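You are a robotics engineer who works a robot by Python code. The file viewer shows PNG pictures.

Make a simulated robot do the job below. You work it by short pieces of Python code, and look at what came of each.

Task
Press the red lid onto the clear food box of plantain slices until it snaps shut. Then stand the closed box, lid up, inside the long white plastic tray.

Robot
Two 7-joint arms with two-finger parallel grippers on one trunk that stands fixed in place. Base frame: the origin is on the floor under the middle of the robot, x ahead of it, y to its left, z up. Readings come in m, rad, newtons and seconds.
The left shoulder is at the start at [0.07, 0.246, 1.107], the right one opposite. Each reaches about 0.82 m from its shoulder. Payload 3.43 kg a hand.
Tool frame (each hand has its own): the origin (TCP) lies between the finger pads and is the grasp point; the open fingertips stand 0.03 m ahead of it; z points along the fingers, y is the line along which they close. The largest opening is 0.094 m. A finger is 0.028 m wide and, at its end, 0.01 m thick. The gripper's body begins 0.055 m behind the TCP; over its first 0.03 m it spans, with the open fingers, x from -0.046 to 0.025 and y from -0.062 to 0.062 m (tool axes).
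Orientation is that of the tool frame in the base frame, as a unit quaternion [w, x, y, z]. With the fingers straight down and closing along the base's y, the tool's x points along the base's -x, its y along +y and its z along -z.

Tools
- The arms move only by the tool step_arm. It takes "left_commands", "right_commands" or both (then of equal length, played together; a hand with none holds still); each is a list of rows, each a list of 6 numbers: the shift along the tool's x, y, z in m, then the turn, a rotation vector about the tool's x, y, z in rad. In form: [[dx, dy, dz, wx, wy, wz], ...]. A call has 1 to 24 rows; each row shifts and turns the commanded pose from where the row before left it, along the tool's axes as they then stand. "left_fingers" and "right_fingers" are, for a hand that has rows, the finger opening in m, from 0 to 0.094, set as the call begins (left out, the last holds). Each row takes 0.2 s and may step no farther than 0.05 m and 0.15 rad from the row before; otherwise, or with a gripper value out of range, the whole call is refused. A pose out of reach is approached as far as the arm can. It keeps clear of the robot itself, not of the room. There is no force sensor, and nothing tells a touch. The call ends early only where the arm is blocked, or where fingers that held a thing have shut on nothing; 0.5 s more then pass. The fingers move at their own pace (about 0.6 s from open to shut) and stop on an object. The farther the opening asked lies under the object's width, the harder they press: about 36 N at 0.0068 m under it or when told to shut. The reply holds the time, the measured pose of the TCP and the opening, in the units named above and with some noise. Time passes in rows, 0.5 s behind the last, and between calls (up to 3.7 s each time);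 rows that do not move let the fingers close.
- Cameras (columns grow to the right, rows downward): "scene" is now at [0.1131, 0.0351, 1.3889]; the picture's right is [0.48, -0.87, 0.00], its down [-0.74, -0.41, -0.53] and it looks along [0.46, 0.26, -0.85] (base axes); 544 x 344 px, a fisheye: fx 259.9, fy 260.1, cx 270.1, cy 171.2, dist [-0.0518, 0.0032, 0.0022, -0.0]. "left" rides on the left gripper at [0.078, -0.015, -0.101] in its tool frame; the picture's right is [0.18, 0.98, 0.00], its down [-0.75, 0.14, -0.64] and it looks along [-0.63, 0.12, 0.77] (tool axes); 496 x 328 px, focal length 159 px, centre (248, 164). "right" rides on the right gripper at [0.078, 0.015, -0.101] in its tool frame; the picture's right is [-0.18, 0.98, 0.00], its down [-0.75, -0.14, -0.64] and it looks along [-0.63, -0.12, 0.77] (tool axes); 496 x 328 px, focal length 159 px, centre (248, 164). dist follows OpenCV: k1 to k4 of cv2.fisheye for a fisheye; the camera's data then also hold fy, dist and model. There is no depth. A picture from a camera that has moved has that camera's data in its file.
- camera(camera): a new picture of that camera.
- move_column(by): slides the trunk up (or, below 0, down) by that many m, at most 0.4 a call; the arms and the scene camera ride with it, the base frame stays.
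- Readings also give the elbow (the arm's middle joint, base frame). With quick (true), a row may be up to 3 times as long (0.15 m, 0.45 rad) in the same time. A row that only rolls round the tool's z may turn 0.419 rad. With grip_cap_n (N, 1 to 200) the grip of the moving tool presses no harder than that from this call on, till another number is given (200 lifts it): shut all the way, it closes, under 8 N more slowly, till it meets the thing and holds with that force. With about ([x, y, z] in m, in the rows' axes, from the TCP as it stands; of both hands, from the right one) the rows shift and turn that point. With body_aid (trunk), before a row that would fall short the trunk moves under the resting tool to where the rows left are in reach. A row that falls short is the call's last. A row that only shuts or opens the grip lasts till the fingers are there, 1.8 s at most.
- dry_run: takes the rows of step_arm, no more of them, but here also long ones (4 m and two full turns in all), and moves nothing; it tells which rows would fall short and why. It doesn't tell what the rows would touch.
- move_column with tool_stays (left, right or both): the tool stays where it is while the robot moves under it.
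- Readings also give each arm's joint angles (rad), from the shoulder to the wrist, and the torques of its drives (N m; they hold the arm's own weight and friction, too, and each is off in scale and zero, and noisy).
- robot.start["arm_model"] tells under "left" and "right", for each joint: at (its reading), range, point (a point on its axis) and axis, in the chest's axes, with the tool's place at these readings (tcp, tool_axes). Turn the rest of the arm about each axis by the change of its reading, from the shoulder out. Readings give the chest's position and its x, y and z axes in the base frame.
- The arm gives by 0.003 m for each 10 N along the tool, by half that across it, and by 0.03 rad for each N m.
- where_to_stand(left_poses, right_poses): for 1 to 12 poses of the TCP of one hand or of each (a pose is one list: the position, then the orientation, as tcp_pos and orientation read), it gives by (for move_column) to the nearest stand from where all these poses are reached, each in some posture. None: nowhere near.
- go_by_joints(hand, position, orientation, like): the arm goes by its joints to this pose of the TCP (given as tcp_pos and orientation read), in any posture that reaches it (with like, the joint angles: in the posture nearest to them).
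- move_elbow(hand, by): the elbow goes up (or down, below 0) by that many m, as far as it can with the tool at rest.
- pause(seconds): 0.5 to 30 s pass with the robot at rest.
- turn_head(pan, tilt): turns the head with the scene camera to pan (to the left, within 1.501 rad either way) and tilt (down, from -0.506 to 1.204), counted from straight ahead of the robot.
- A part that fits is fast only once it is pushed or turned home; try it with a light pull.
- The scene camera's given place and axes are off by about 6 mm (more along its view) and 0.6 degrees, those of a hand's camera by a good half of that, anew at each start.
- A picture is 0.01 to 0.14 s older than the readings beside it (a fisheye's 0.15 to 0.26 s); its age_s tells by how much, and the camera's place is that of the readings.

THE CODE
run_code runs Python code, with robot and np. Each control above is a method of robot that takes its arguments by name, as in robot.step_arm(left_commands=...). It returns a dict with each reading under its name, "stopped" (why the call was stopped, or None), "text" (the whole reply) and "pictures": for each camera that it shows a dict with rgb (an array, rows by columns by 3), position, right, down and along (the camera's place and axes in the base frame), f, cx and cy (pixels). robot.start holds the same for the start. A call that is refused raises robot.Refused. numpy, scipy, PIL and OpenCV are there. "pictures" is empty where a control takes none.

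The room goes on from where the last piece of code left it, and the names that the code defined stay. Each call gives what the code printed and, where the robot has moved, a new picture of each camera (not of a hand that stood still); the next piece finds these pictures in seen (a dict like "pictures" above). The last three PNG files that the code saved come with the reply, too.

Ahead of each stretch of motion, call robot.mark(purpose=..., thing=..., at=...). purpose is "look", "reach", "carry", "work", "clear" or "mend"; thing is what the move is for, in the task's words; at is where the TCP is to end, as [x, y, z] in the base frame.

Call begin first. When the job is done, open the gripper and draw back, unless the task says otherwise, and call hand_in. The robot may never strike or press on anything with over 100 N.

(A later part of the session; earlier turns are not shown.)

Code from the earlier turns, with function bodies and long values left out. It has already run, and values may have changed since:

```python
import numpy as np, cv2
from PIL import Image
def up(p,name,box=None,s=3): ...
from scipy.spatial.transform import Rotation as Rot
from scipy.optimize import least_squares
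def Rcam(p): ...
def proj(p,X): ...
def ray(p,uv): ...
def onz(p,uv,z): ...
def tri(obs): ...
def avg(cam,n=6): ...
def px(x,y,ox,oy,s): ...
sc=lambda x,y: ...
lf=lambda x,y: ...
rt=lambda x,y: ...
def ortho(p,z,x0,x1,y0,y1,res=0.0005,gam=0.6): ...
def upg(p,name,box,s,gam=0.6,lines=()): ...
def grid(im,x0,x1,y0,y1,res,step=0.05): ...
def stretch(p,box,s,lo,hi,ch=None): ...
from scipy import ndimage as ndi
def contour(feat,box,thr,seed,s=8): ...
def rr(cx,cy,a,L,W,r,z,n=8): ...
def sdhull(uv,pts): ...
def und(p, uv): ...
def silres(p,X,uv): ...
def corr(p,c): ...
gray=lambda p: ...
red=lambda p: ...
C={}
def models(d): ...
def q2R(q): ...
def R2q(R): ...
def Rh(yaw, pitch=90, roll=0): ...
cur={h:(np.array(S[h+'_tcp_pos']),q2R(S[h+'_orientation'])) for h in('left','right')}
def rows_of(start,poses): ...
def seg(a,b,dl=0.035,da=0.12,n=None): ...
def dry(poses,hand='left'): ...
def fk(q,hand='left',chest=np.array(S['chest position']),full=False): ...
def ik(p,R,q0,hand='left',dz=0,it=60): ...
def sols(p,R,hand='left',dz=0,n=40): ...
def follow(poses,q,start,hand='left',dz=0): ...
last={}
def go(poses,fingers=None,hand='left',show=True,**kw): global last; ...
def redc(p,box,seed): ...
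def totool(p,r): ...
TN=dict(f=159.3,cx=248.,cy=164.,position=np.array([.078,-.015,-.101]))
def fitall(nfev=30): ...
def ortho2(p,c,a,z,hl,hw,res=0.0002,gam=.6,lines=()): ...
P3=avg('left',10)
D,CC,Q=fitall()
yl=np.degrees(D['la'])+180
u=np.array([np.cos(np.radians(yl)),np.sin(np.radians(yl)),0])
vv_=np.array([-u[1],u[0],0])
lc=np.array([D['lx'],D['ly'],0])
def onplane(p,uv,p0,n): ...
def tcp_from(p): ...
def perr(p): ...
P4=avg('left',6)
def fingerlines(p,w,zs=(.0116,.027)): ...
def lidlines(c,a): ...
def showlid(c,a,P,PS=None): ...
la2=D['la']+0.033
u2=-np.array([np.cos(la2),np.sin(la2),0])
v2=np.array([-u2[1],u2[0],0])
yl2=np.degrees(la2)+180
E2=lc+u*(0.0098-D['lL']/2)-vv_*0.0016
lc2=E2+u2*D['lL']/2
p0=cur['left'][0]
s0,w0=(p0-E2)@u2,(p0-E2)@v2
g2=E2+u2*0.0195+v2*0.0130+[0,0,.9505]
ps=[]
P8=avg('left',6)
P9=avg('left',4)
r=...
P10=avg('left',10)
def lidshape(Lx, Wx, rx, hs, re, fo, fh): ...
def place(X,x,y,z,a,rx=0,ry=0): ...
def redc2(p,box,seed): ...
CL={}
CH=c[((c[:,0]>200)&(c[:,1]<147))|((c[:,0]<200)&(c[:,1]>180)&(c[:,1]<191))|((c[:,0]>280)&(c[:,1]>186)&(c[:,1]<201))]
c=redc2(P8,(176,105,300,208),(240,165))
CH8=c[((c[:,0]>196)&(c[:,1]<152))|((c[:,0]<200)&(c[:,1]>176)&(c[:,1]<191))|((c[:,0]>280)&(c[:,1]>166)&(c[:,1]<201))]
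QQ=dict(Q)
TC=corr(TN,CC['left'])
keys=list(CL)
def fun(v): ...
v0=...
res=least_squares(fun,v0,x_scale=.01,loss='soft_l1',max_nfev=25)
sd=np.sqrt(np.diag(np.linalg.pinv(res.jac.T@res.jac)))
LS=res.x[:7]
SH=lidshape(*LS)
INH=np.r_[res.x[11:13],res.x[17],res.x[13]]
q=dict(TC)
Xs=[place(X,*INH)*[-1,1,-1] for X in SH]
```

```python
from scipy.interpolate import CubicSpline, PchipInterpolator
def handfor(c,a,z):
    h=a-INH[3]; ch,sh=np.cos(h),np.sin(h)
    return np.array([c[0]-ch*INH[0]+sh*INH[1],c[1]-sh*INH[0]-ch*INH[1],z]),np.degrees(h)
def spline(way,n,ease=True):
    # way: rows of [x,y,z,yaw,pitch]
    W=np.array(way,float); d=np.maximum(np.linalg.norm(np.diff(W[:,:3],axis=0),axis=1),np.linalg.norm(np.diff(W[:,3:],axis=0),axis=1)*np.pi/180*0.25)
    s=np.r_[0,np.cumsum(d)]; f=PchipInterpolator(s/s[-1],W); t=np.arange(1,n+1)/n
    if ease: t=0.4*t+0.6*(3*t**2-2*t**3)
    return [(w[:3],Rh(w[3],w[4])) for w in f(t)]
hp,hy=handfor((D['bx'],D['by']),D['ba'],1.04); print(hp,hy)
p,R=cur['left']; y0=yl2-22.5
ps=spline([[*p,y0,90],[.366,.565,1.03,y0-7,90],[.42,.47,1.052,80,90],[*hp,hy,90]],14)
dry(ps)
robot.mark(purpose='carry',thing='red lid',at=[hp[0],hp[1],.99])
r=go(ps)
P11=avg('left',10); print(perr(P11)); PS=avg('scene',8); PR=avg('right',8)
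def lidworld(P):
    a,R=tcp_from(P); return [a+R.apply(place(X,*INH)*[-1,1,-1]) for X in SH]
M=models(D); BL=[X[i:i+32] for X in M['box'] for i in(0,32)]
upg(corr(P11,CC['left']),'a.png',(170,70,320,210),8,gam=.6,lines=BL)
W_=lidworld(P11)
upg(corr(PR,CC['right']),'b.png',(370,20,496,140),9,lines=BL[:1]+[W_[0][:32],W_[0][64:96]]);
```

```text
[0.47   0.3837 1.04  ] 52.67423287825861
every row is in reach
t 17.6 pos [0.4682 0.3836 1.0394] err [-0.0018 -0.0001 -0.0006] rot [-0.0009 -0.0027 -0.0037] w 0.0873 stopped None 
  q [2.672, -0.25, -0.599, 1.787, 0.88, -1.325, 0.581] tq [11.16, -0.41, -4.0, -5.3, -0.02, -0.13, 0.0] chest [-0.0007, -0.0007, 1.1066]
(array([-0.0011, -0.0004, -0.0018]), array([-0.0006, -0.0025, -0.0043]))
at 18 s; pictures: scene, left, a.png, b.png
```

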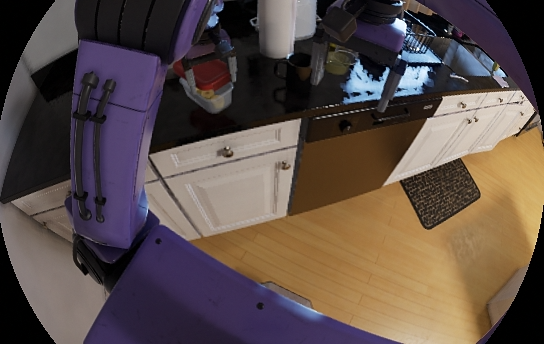

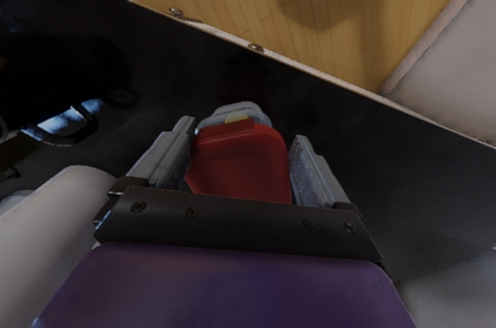

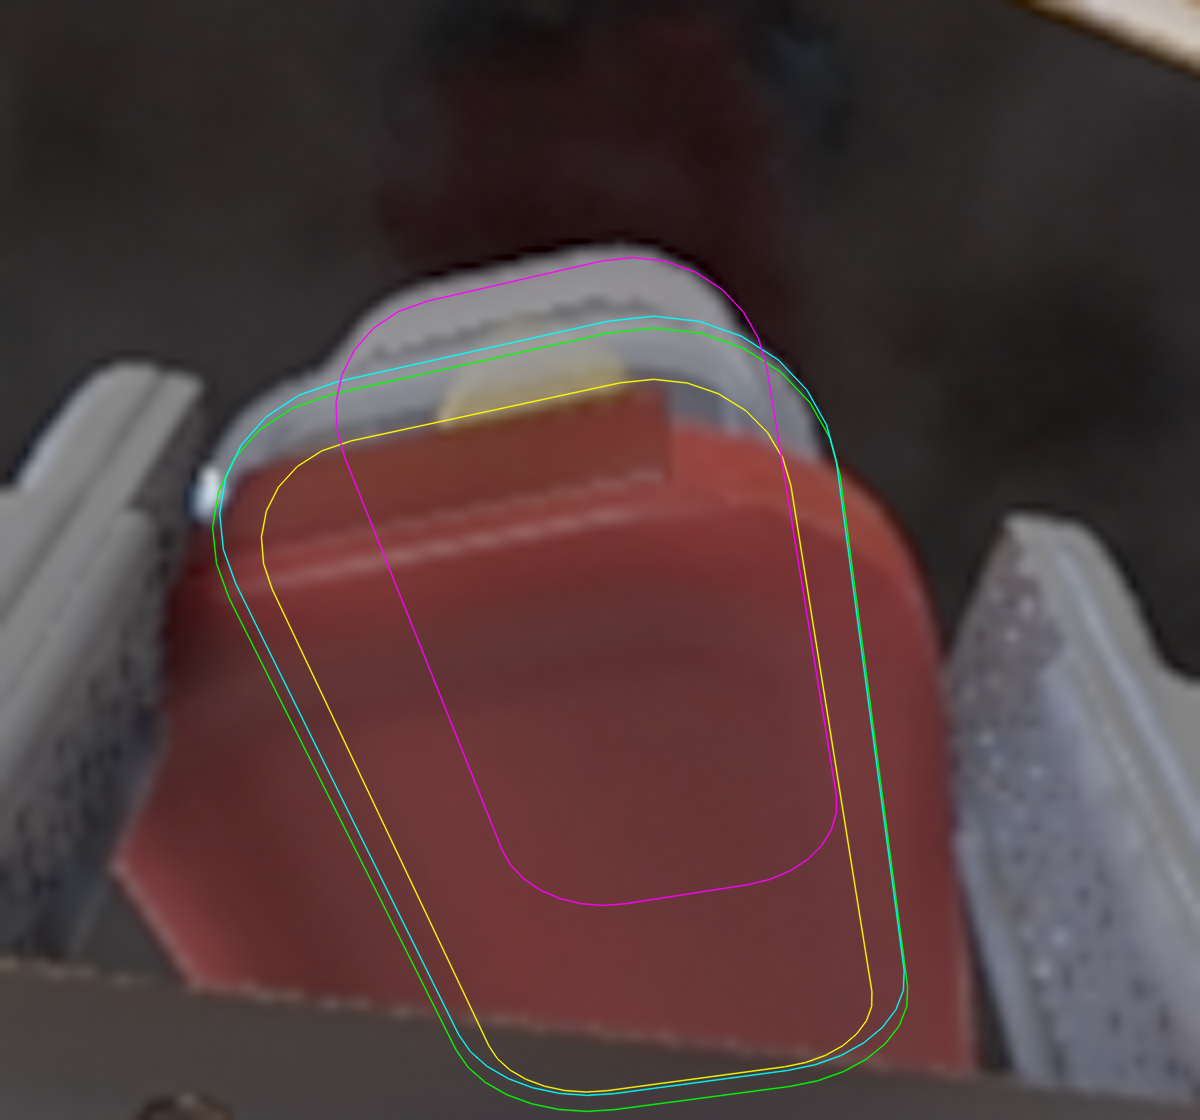

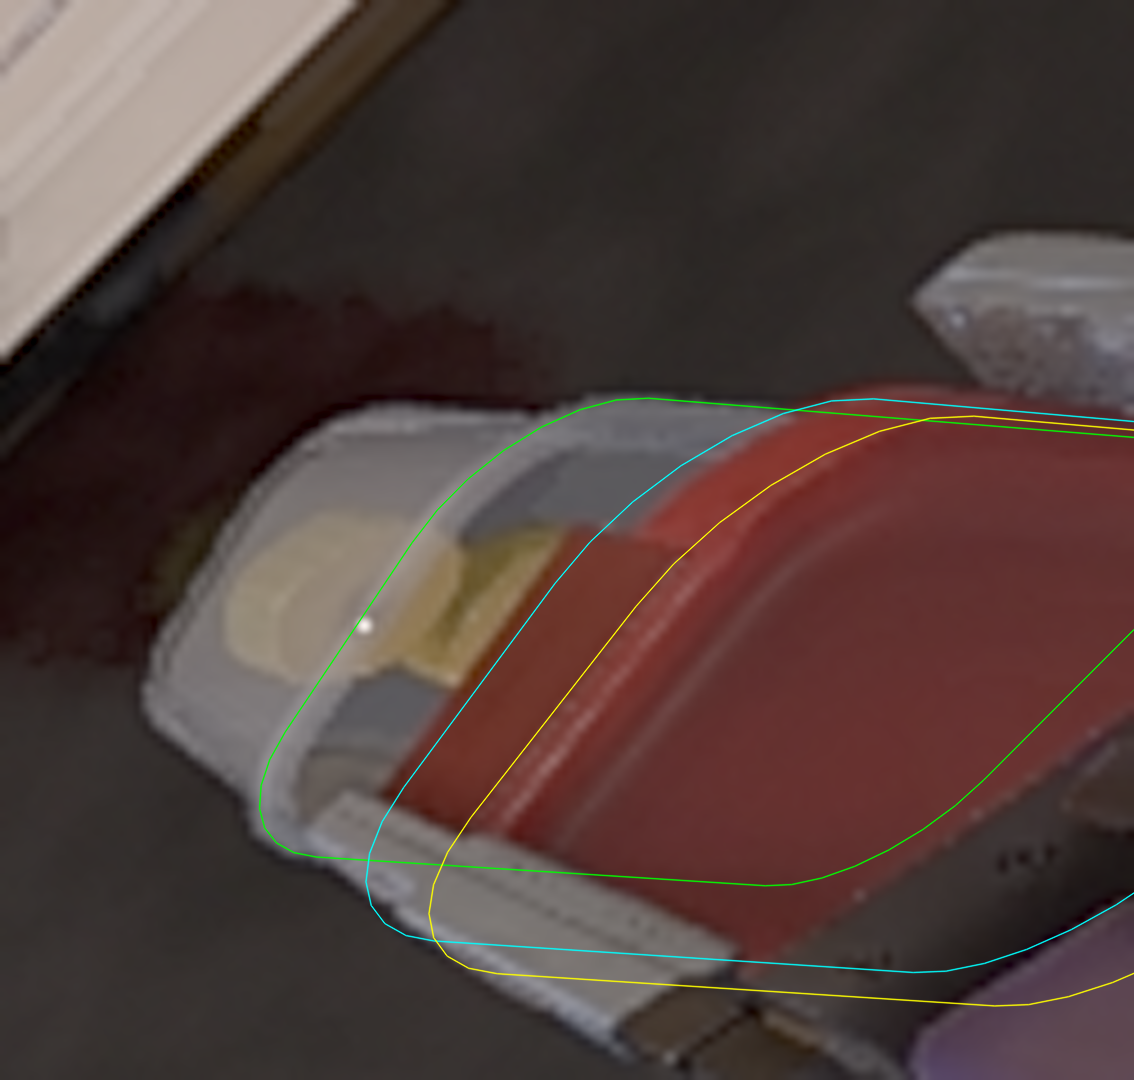

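```python
ub=np.array([np.cos(D['ba']),np.sin(D['ba']),0]); vb=np.array([-ub[1],ub[0],0]); bc=np.array([D['bx'],D['by'],0]); ZR=D['z0']+D['bh']
def cmpbox(P,name='a.png'):
    W_=lidworld(P); c=W_[0][:32].mean(0); print('lid centre rel. box (model)',(c-bc)@ub,(c-bc)@vb,'skirt z',c[2])
    im=ortho2(corr(P,CC['left']),(bc-ub*0.07)[:2],D['ba']-np.pi/2,ZR-.002,.06,.035,.0001,gam=.6,lines=[BL[0],W_[0][:32]])
    Image.fromarray(im).save(name)
cmpbox(P11)
W_=lidworld(P11)
a=upg(corr(PS,CC['scene']),None,(168,45,245,120),9,lines=BL[:1]+[W_[0][:32],W_[0][64:96]]); b=upg(PS,None,(168,45,245,120),9)
Image.fromarray(np.hstack([a,b])).save('b.png')
upg(P11,'c.png',(185,92,285,142),13);
```

```text
lid centre rel. box (model) -0.0007052303999091291 0.00064602920686248 skirt z 1.012439703615343
at 18 s; pictures: a.png, b.png, c.png
```

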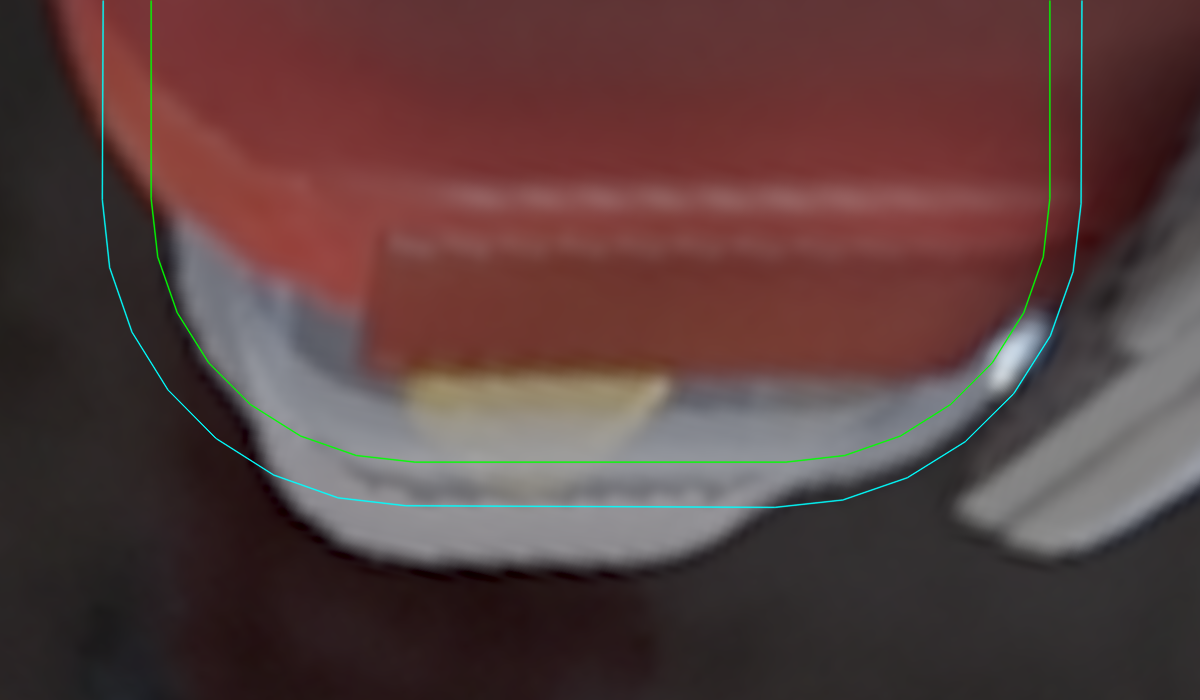

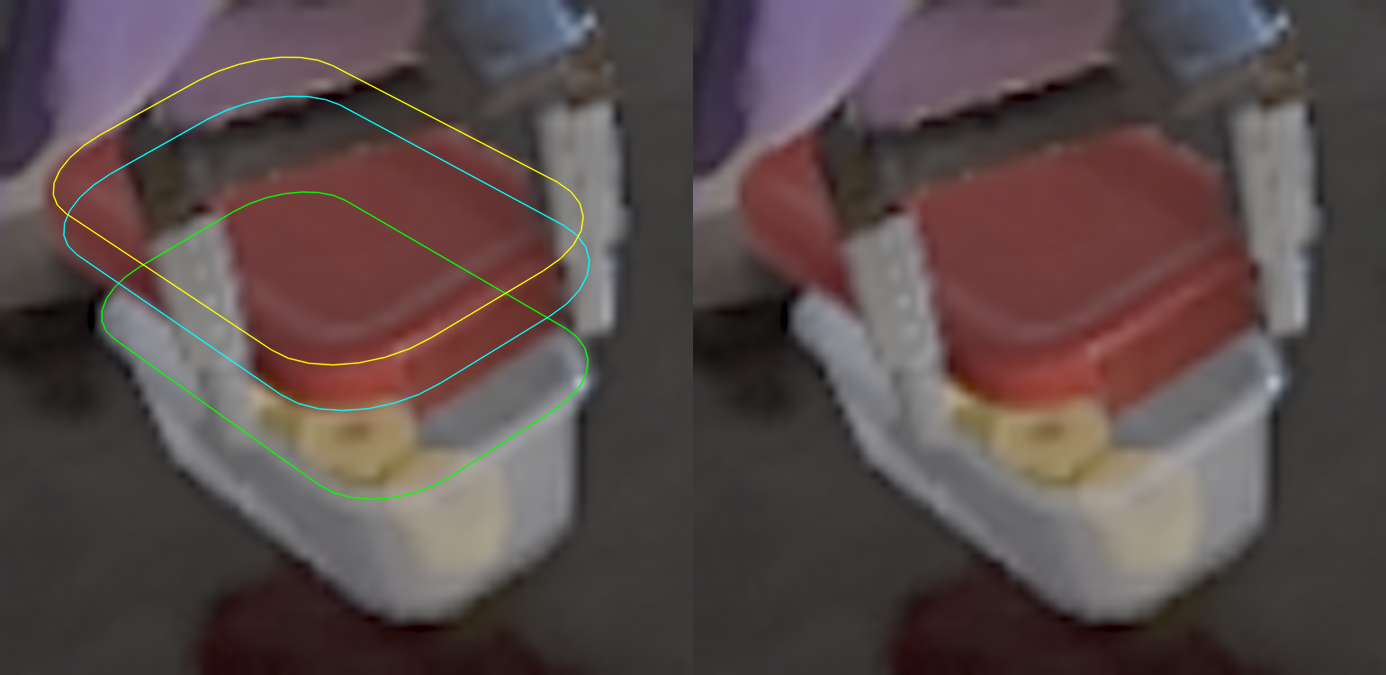

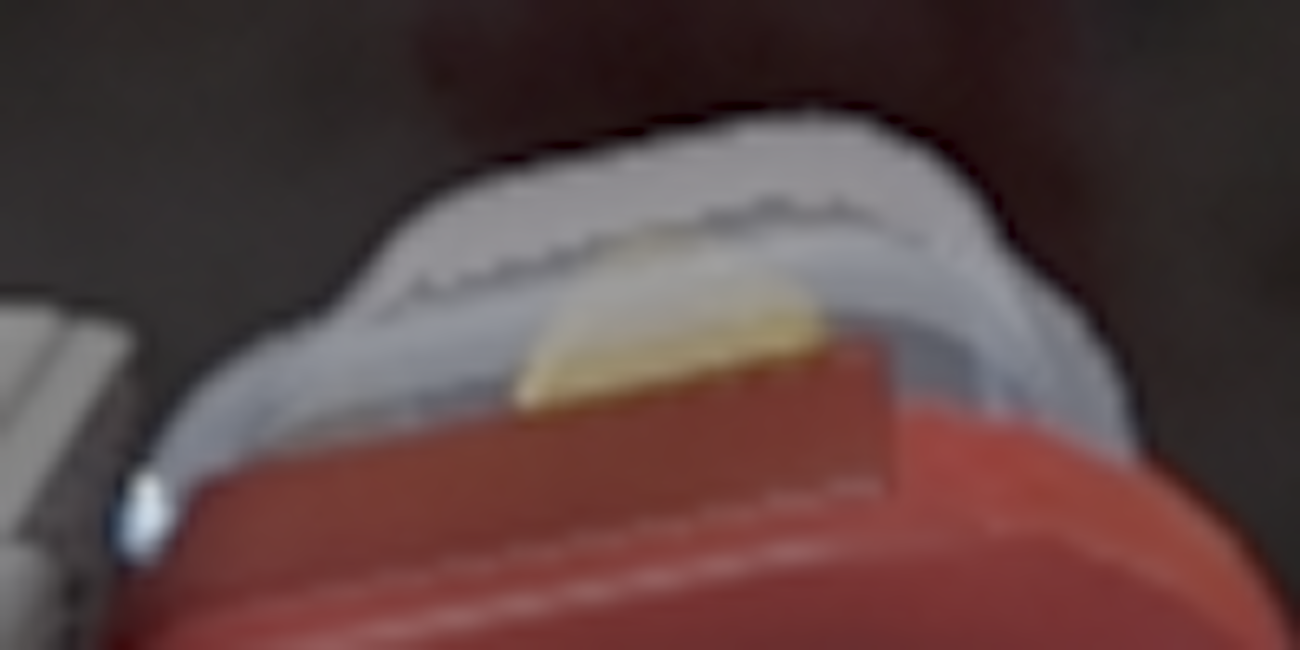

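```python
hp2=hp-vb*0.002-ub*0.0005; hp2[2]=1.016
r=go(seg(cur['left'],(hp2,Rh(hy+0.15)),n=3))
P12=avg('left',10); print(perr(P12)); PS=avg('scene',8); PR=avg('right',8)
cmpbox(P12); W_=lidworld(P12)
a=upg(corr(PS,CC['scene']),None,(168,45,245,120),9,lines=BL[:1]+[W_[0][:32],W_[0][64:96]]); b=upg(PS,None,(168,45,245,120),9)
Image.fromarray(np.hstack([a,b])).save('b.png')
upg(corr(PR,CC['right']),'c.png',(370,30,496,140),10,lines=BL[:1]+[W_[0][:32],W_[2][[0,1,3,2]]]);
```

```text
t 18.6 pos [0.4705 0.3818 1.0155] err [-0.0013 -0.001  -0.0005] rot [-0.0018 -0.0009 -0.0063] w 0.0873 stopped None 
  q [2.635, -0.243, -0.581, 1.81, 0.876, -1.255, 0.548] tq [11.17, 0.33, -4.17, -5.07, 0.03, 0.0, 0.02] chest [-0.0005, -0.0007, 1.1066]
(array([-0.0014,  0.0002, -0.0017]), array([-0.0004, -0.0001, -0.0064]))
lid centre rel. box (model) -0.0006846474445866221 -0.000810459361978538 skirt z 0.9885052187882212
at 19 s; pictures: scene, left, a.png, b.png, c.png
```

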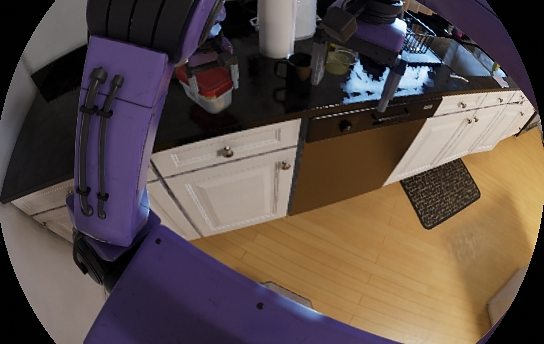

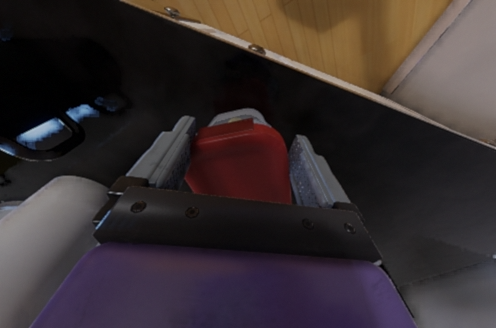

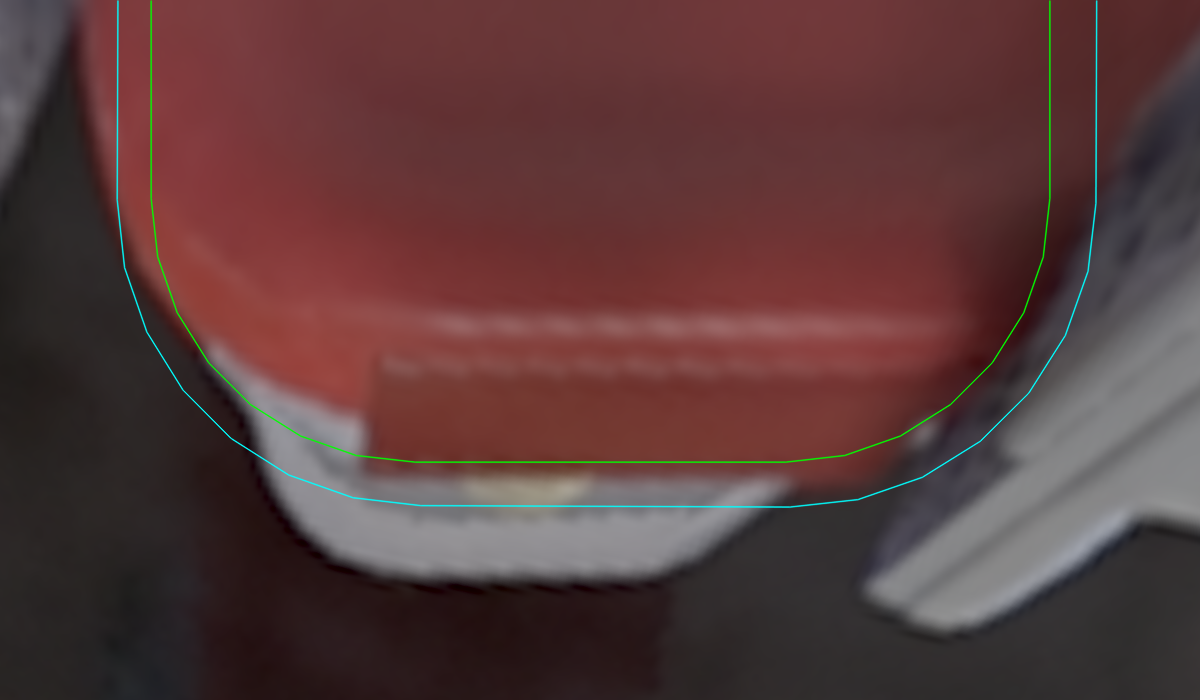

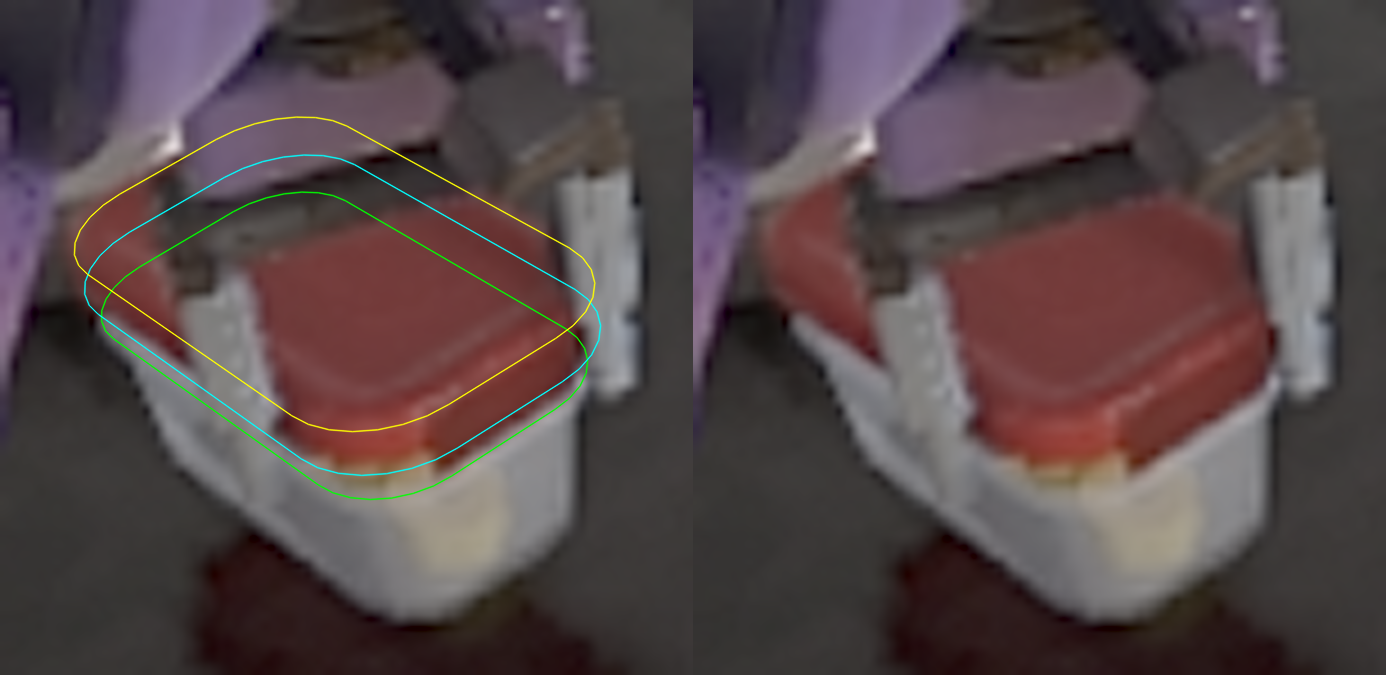

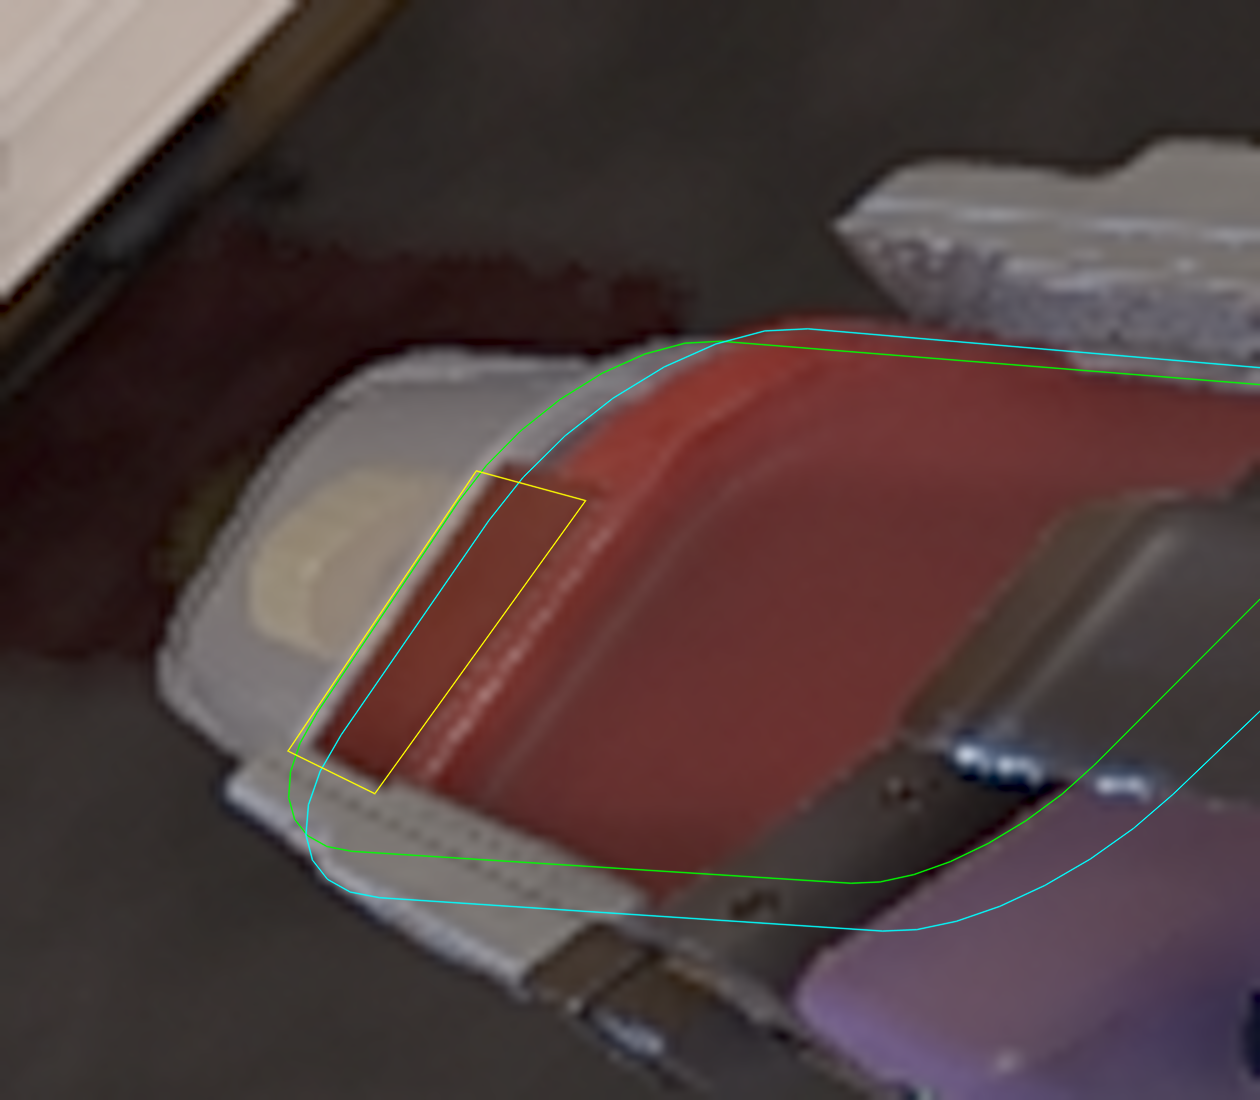

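```python
PS12,PR12=PS,PR
CB={k:C['box',k] for k in('scene','left','right','l1','l2')}
c=contour(gray(P11),(190,95,278,132),45,(240,106)); CB['l11']=c[((c[:,1]<124)&(c[:,0]>262))|((c[:,1]<113))|((c[:,0]<213)&(c[:,1]<126-(c[:,0]-197)*0.2)&(c[:,0]>197))]
c=contour(gray(P12),(200,100,275,130),45,(240,113)); CB['l12']=c[((c[:,1]<122)&(c[:,0]>259))|((c[:,1]<114))|((c[:,0]<217)&(c[:,1]<123))]
QB={k:Q[k] for k in('scene','left','right','l1','l2')}; QB['l11']=corr(P11,CC['left']); QB['l12']=corr(P12,CC['left'])
# lid points seen from the other cameras (same instants as l12)
LP={'right':np.array([px(x,y,370,30,10) for x,y in[(320,735),(400,615),(495,475),(600,428),(660,383),(720,345),(790,318),(880,320),(960,330),(680,884),(740,842)]])[:9],
    'scene':np.array([px(x-693,y,168,45,9) for x,y in[(765,250),(770,280),(795,310),(840,342),(1010,455),(1060,466),(1100,458),(1135,466),(1200,425),(1255,390),(1200,210),(1230,228)]])}
def boxshape(b):
    x,y,a,zr,Lx,Wx,r,ft,L1,W1,L0,W0,zb,rb=b
    r1=r-(Wx-W1)/2; r0=r-(Wx-W0)/2
    rim=np.vstack([rr(x,y,a,Lx,Wx,r,zr),rr(x,y,a,Lx,Wx,r,zr-ft)])
    body=np.vstack([rr(x,y,a,L1,W1,r1,zr)]+[rr(x,y,a,L0-2*rb*(1-np.cos(t)),W0-2*rb*(1-np.cos(t)),r0-rb*(1-np.cos(t)),zb+rb-rb*np.sin(t)) for t in(0,.5,1.,1.57)])
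    return [rim,body]
kb=list(QB)
def unc(q):  # tool pose from a corrected camera
    U,_,Vt=np.linalg.svd(Rcam(q).T@Rcam(TC)); R=U@Vt; return q['position']-R@TC['position'],Rot.from_matrix(R)
def fun(v,ret=False):
    sh=boxshape(v[:14]); r=[]; QQ={}
    for i,k in enumerate(kb):
        dv=v[14+6*i:20+6*i]; q=corr(QB[k],dv); QQ[k]=q
        r.append(np.min([silres(q,X,CB[k]) for X in sh],0)/.6); r.append(dv/(np.array([.001]*3+[.002]*3)*(2 if k in('scene','right') else 1)))
    a,R=unc(QQ['l12']); W=[a+R.apply(place(X,*INH)*[-1,1,-1]) for X in SH]
    for k in LP: r.append(np.min([silres(QQ[k],X,LP[k]) for X in W],0)/.5)
    b=v[:14]; r.append([(b[7]-.005)/.002,(b[13]-.008)/.004,((b[4]-b[8])-(b[5]-b[9]))/.001,((b[4]-b[10])-(b[5]-b[11]))/.003])
    if ret: return QQ,W,a,R
    return np.concatenate(r)
v0=np.r_[D['bx'],D['by'],D['ba'],ZR,.162,.09,.026,.005,.152,.08,.145,.074,.916,.008,np.zeros(6*len(kb))]
res=least_squares(fun,v0,x_scale=.01,loss='soft_l1',max_nfev=30); sd=np.sqrt(np.diag(np.linalg.pinv(res.jac.T@res.jac)))
print(res.x[:14],sd[:14],np.std(res.fun),sep='\n'); BX=res.x[:14]
QQ,W_,a,R=fun(res.x,True); c=W_[0][:32].mean(0)-[BX[0],BX[1],BX[3]]
fw=R.apply([-1,0,0]); print('lid-box u,v,z',c@ub,c@vb,c[2],'yaw',np.degrees(np.arctan2(fw[1],fw[0])+INH[3]-BX[2]),'tcp',a,cur['left'][0])
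sh=boxshape(BX); BL2=[sh[0][:32],sh[0][32:],sh[1][:32],sh[1][64:96]]
upg(QQ['l11'],'a.png',(185,92,285,142),13,lines=BL2)
q=dict(QQ['right']); q['f32']=PR12['f32']; upg(q,'b.png',(370,30,496,140),10,lines=BL2[:2]+[W_[0][:32],W_[2][[0,1,3,2]]]);
```

```text
[0.5014 0.4445 1.319  0.9755 0.1626 0.0899 0.0292 0.0075 0.1544 0.0817
 0.1456 0.0737 0.9181 0.0026]
[0.0008 0.0007 0.0033 0.0011 0.0008 0.0005 0.0004 0.0007 0.002  0.002
 0.0009 0.0007 0.0029 0.0037]
1.1771911079218198
lid-box u,v,z -0.0014491167964331727 0.001971892762688354 0.016248426255930815 yaw 0.006067857767667155 tcp [0.4693 0.3821 1.0175] [0.4718 0.3828 1.016 ]
at 19 s; pictures: a.png, b.png
```

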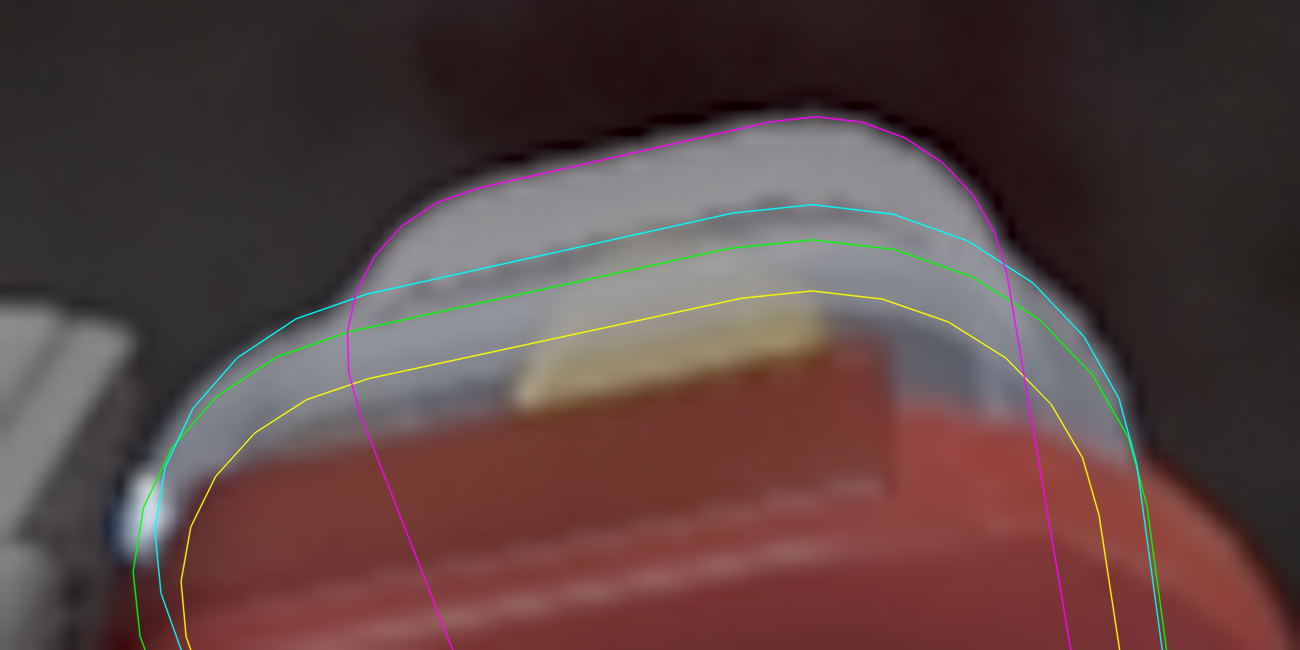

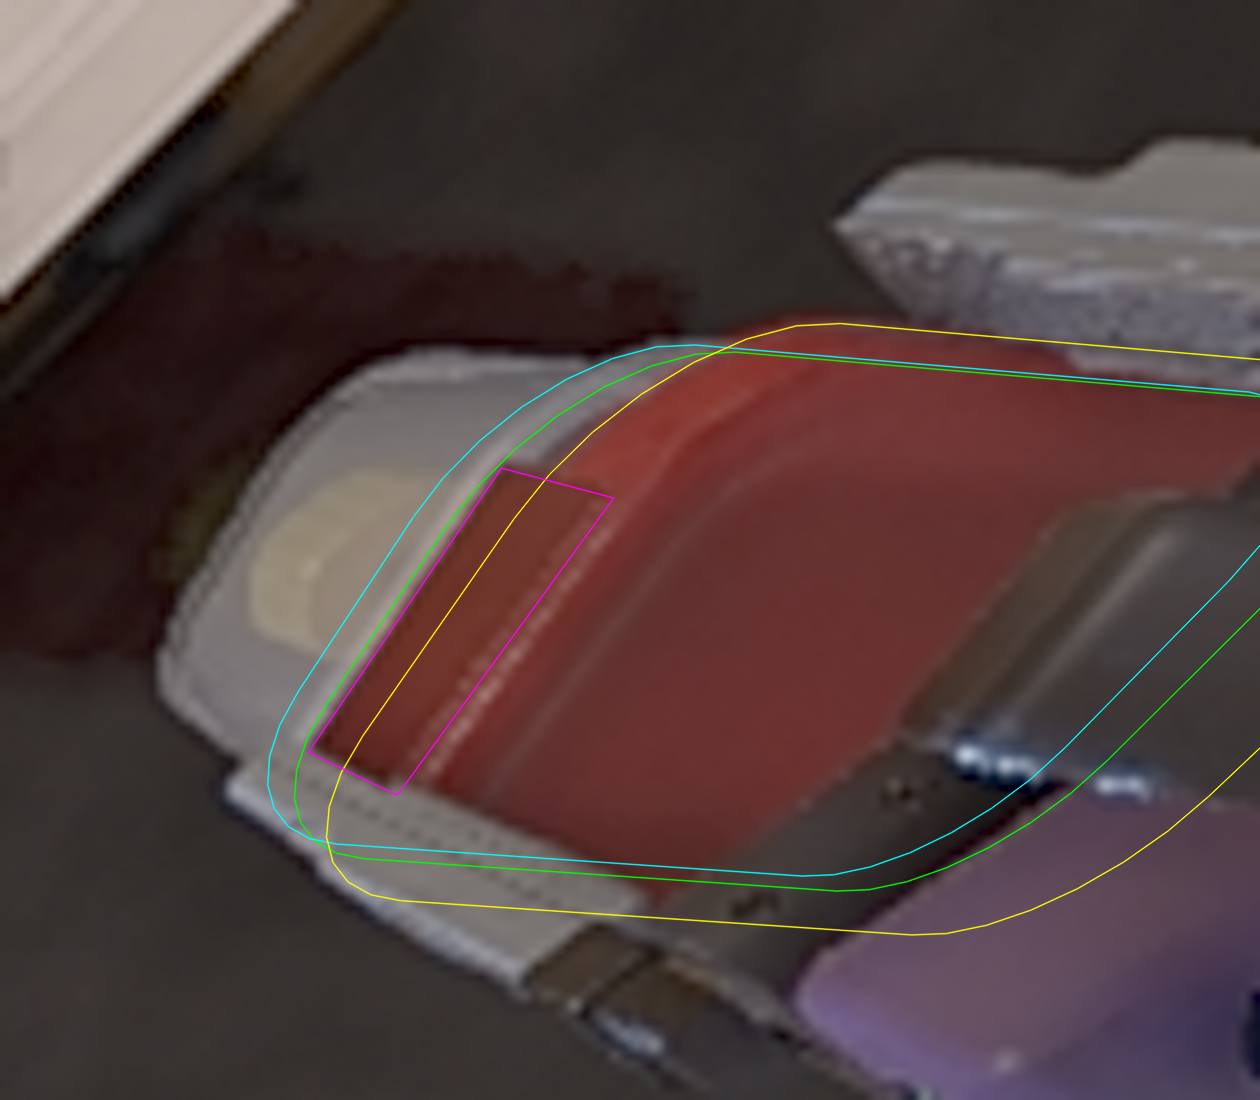

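```python
hp3=hp2-vb*0.0016+ub*0.0008
Rl=Rh(hy+0.15)
r=go([(np.r_[hp3[:2],z],Rl) for z in(1.013,1.009,1.004,1.000,.997)])
P13=avg('left',6); print(perr(P13)); PS=avg('scene',6); PR=avg('right',6)
def pair(p,q,name,box,s,**k): Image.fromarray(np.hstack([upg(p,None,box,s,**k),upg(q,None,box,s,**k)])).save(name)
pair(P12,P13,'a.png',(180,95,305,210),6); pair(PS12,PS,'b.png',(168,45,245,120),9); pair(PR12,PR,'c.png',(376,35,496,135),6)
```

```text
t 20.1 pos [0.4733 0.3819 1.0013] err [-0.0003 -0.0012  0.0043] rot [ 0.0072 -0.0009 -0.0063] w 0.0873 stopped None 
  q [2.602, -0.236, -0.571, 1.812, 0.873, -1.206, 0.529] tq [8.83, 1.21, -2.7, -3.0, 0.11, -0.23, 0.09] chest [-0.0008, 0.0019, 1.1087]
(array([ 0.0004, -0.0024,  0.0031]), array([ 0.0082, -0.0009, -0.0078]))
at 20 s; pictures: scene, left, a.png, b.png, c.png
```

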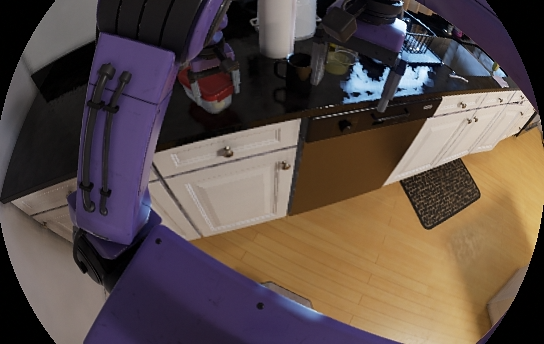

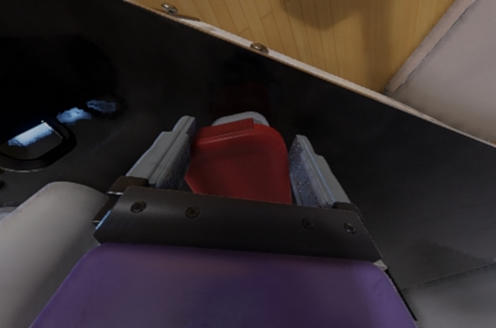

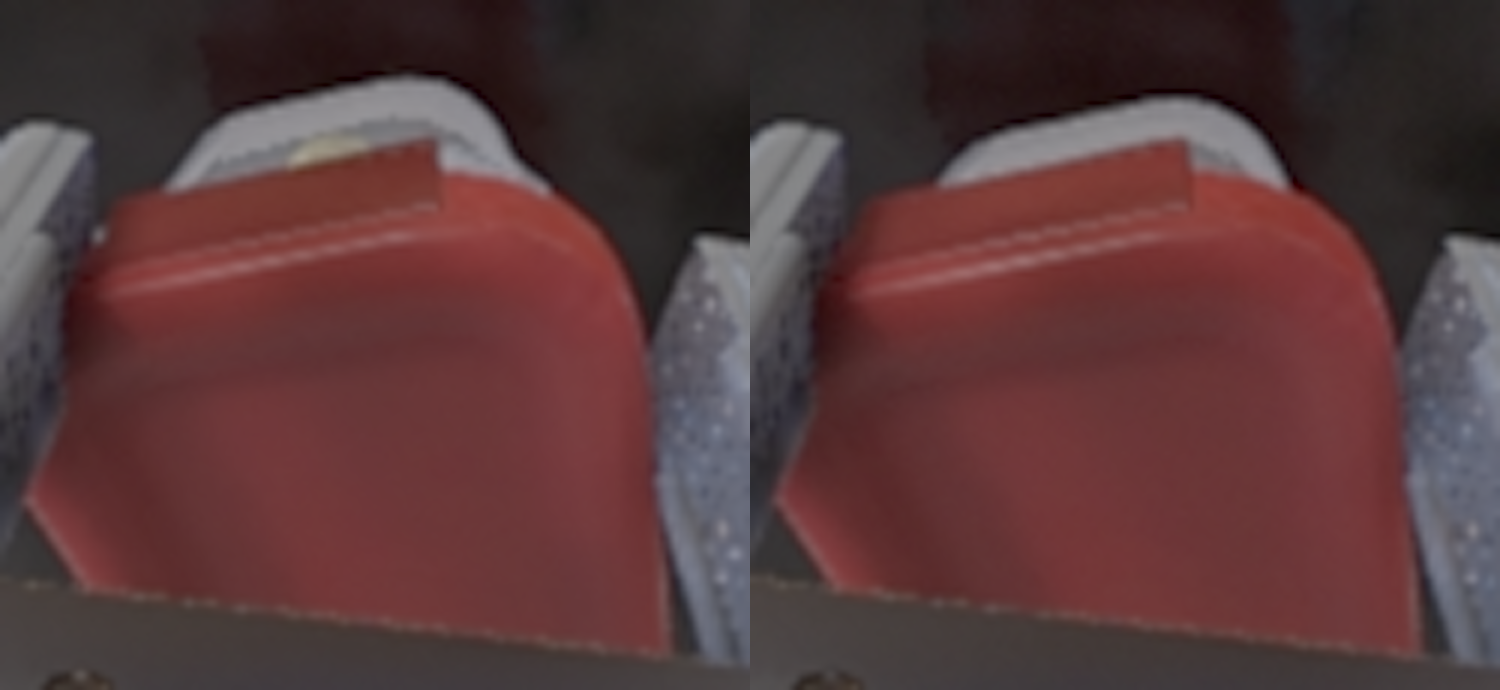

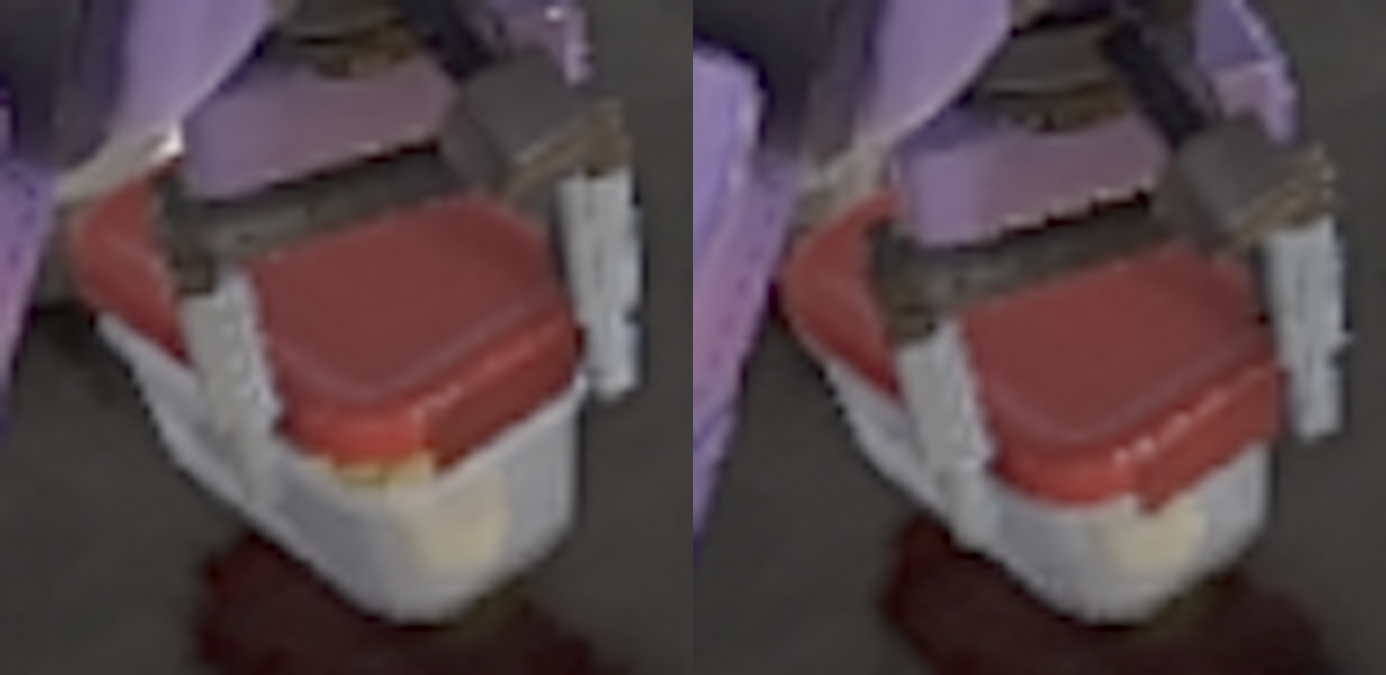

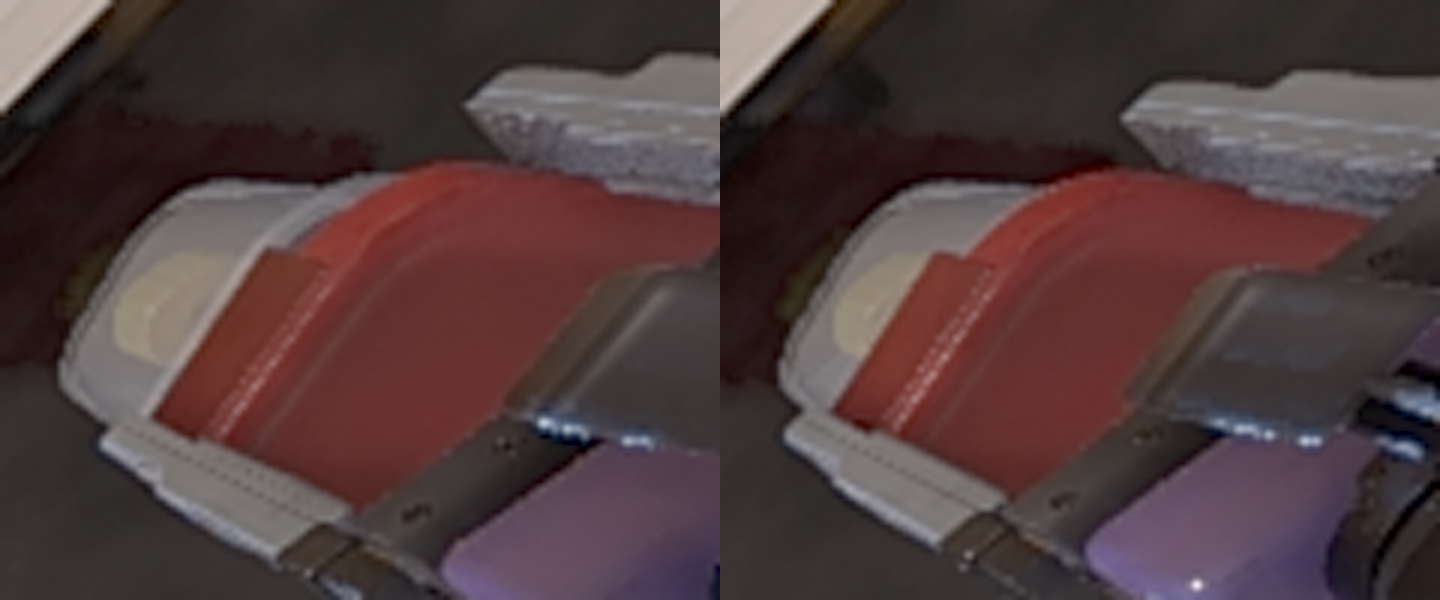

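```python
R13=last; print(R13['text'])
def wrench(r,tq0):
    t,Rt,P,A=fk(r['left_joint angles'],'left',np.array(r['chest position']),True)
    J=np.vstack([np.cross(A,t-P).T,A.T]); d=-(np.array(r['left_joint torques'])-tq0)
    w=1/np.array([.3,.3,.3,.3,.05,.05,.05])
    return np.linalg.lstsq(J.T*w[:,None],d*w,rcond=None)[0],J
w,J=wrench(R13,np.array([11.17,0.33,-4.17,-5.07,0.03,0.0,0.02])); print(w); print(J)
print(wrench(R13,np.array([11.16,-0.1,-4.1,-5.15,0.0,-0.07,0.01]))[0])
PS13,PR13=PS,PR
for p in(PS12,PS13,PR12,PR13): print(p['position'],p['along'],p['right'])
c=contour(gray(P13),(200,100,275,135),45,(240,116)); CB['l13']=c[((c[:,1]<124)&(c[:,0]>262))|((c[:,1]<117))|((c[:,0]<221)&(c[:,1]<122))]
sh=boxshape(BX); q13=corr(P13,CC['left'])
LP13={'right':np.array([px(x-720,y,376,35,6) for x,y in[(835,410),(885,330),(935,255),(985,233),(1030,195),(1080,174),(1130,168)]]),
      'scene':np.array([px(x-693,y,168,45,9) for x,y in[(782,280),(790,320),(815,352),(870,388),(1020,495),(1070,507),(1110,500),(1150,508),(1220,465),(1270,435)]])}
def fun(v,ret=False):
    q=corr(q13,v); r=[np.min([silres(q,X,CB['l13']) for X in sh],0)/.6,v/np.array([.002]*3+[.002]*3)]
    a,R=unc(q); W=[a+R.apply(place(X,*INH)*[-1,1,-1]) for X in SH]
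    for k in LP13: r.append(np.min([silres(QQ[k],X,LP13[k]) for X in W],0)/.5)
    return (q,W,a,R) if ret else np.concatenate(r)
res=least_squares(fun,np.zeros(6),x_scale=.01,loss='soft_l1'); q,W_,a,R=fun(res.x,True); c=W_[0][:32].mean(0)-[BX[0],BX[1],BX[3]]
print('lid-box u,v,z',c@ub,c@vb,c[2],a,np.std(res.fun))
upg(PR13,'a.png',(380,70,450,125),18); upg(PS13,'b.png',(205,70,245,115),24); upg(P13,'c.png',(175,105,235,165),18);
```

```text
time: 20.1
left_tcp_pos: [0.4733, 0.3819, 1.0013]
left_orientation: [0.002, -0.442, 0.897, 0.003]
left_width: 0.0873
left_joint angles: [2.602, -0.236, -0.571, 1.812, 0.873, -1.206, 0.529]
left_joint torques: [8.83, 1.21, -2.7, -3.0, 0.11, -0.23, 0.09]
left_elbow: [0.2409, 0.1965, 1.3406]
right_tcp_pos: [0.4183, 0.0692, 1.1839]
right_orientation: [0.001, 0.001, 1.0, 0.001]
right_width: 0.0941
right_joint angles: [2.485, 0.009, 1.23, 1.257, 1.868, 1.991, -2.69]
right_joint torques: [10.25, 5.08, 7.12, -7.13, 0.02, -0.13, -0.07]
right_elbow: [0.2562, -0.2196, 1.33]
left joints allow a turn about the tool's z of: [4.887, -0.524]
trunk travel left (down, up): [-0.687, 0.153]
chest position: [-0.0008, 0.0019, 1.1087]
chest axes: [[1.0, 0.0, 0.0004], [0.0, 1.0, 0.0004], [-0.0004, -0.0004, 1.0]]
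head pan, tilt: [0.504, 1.012]
[ 1.4494  1.3232  5.8761  0.018   0.0569 -0.0651]
[[ 0.1081 -0.0696  0.0878 -0.362   0.1068  0.1524 -0.    ]
 [-0.      0.1146 -0.3907 -0.0181 -0.1224  0.0619  0.0001]
 [ 0.4036 -0.1163 -0.1622 -0.2608 -0.0009  0.0005  0.    ]
 [ 0.     -0.858  -0.4995 -0.3626 -0.6447  0.3259 -0.0001]
 [-1.     -0.      0.234   0.818  -0.5662 -0.8057 -0.007 ]
 [-0.0001  0.5137 -0.8341  0.4466  0.5136  0.4946  1.    ]]
[ 1.4184  0.4606  6.2817  0.1689  0.1258 -0.071 ]
[0.1132 0.035  1.3889] [ 0.4631  0.2561 -0.8485] [ 0.484  -0.8751  0.    ]
[0.1125 0.0344 1.3891] [ 0.4635  0.2565 -0.8482] [ 0.484  -0.8751 -0.0001]
[0.3413 0.0838 1.286 ] [ 0.6323 -0.1157 -0.7661] [0.1824 0.9833 0.002 ]
[0.3399 0.0839 1.2861] [ 0.6329 -0.1165 -0.7654] [0.1827 0.9832 0.0014]
lid-box u,v,z -0.0004878979462369489 -0.0013901048332270471 0.00021711731944340507 [0.4727 0.3821 1.001 ] 0.5289995583048738
at 20 s; pictures: a.png, b.png, c.png
```

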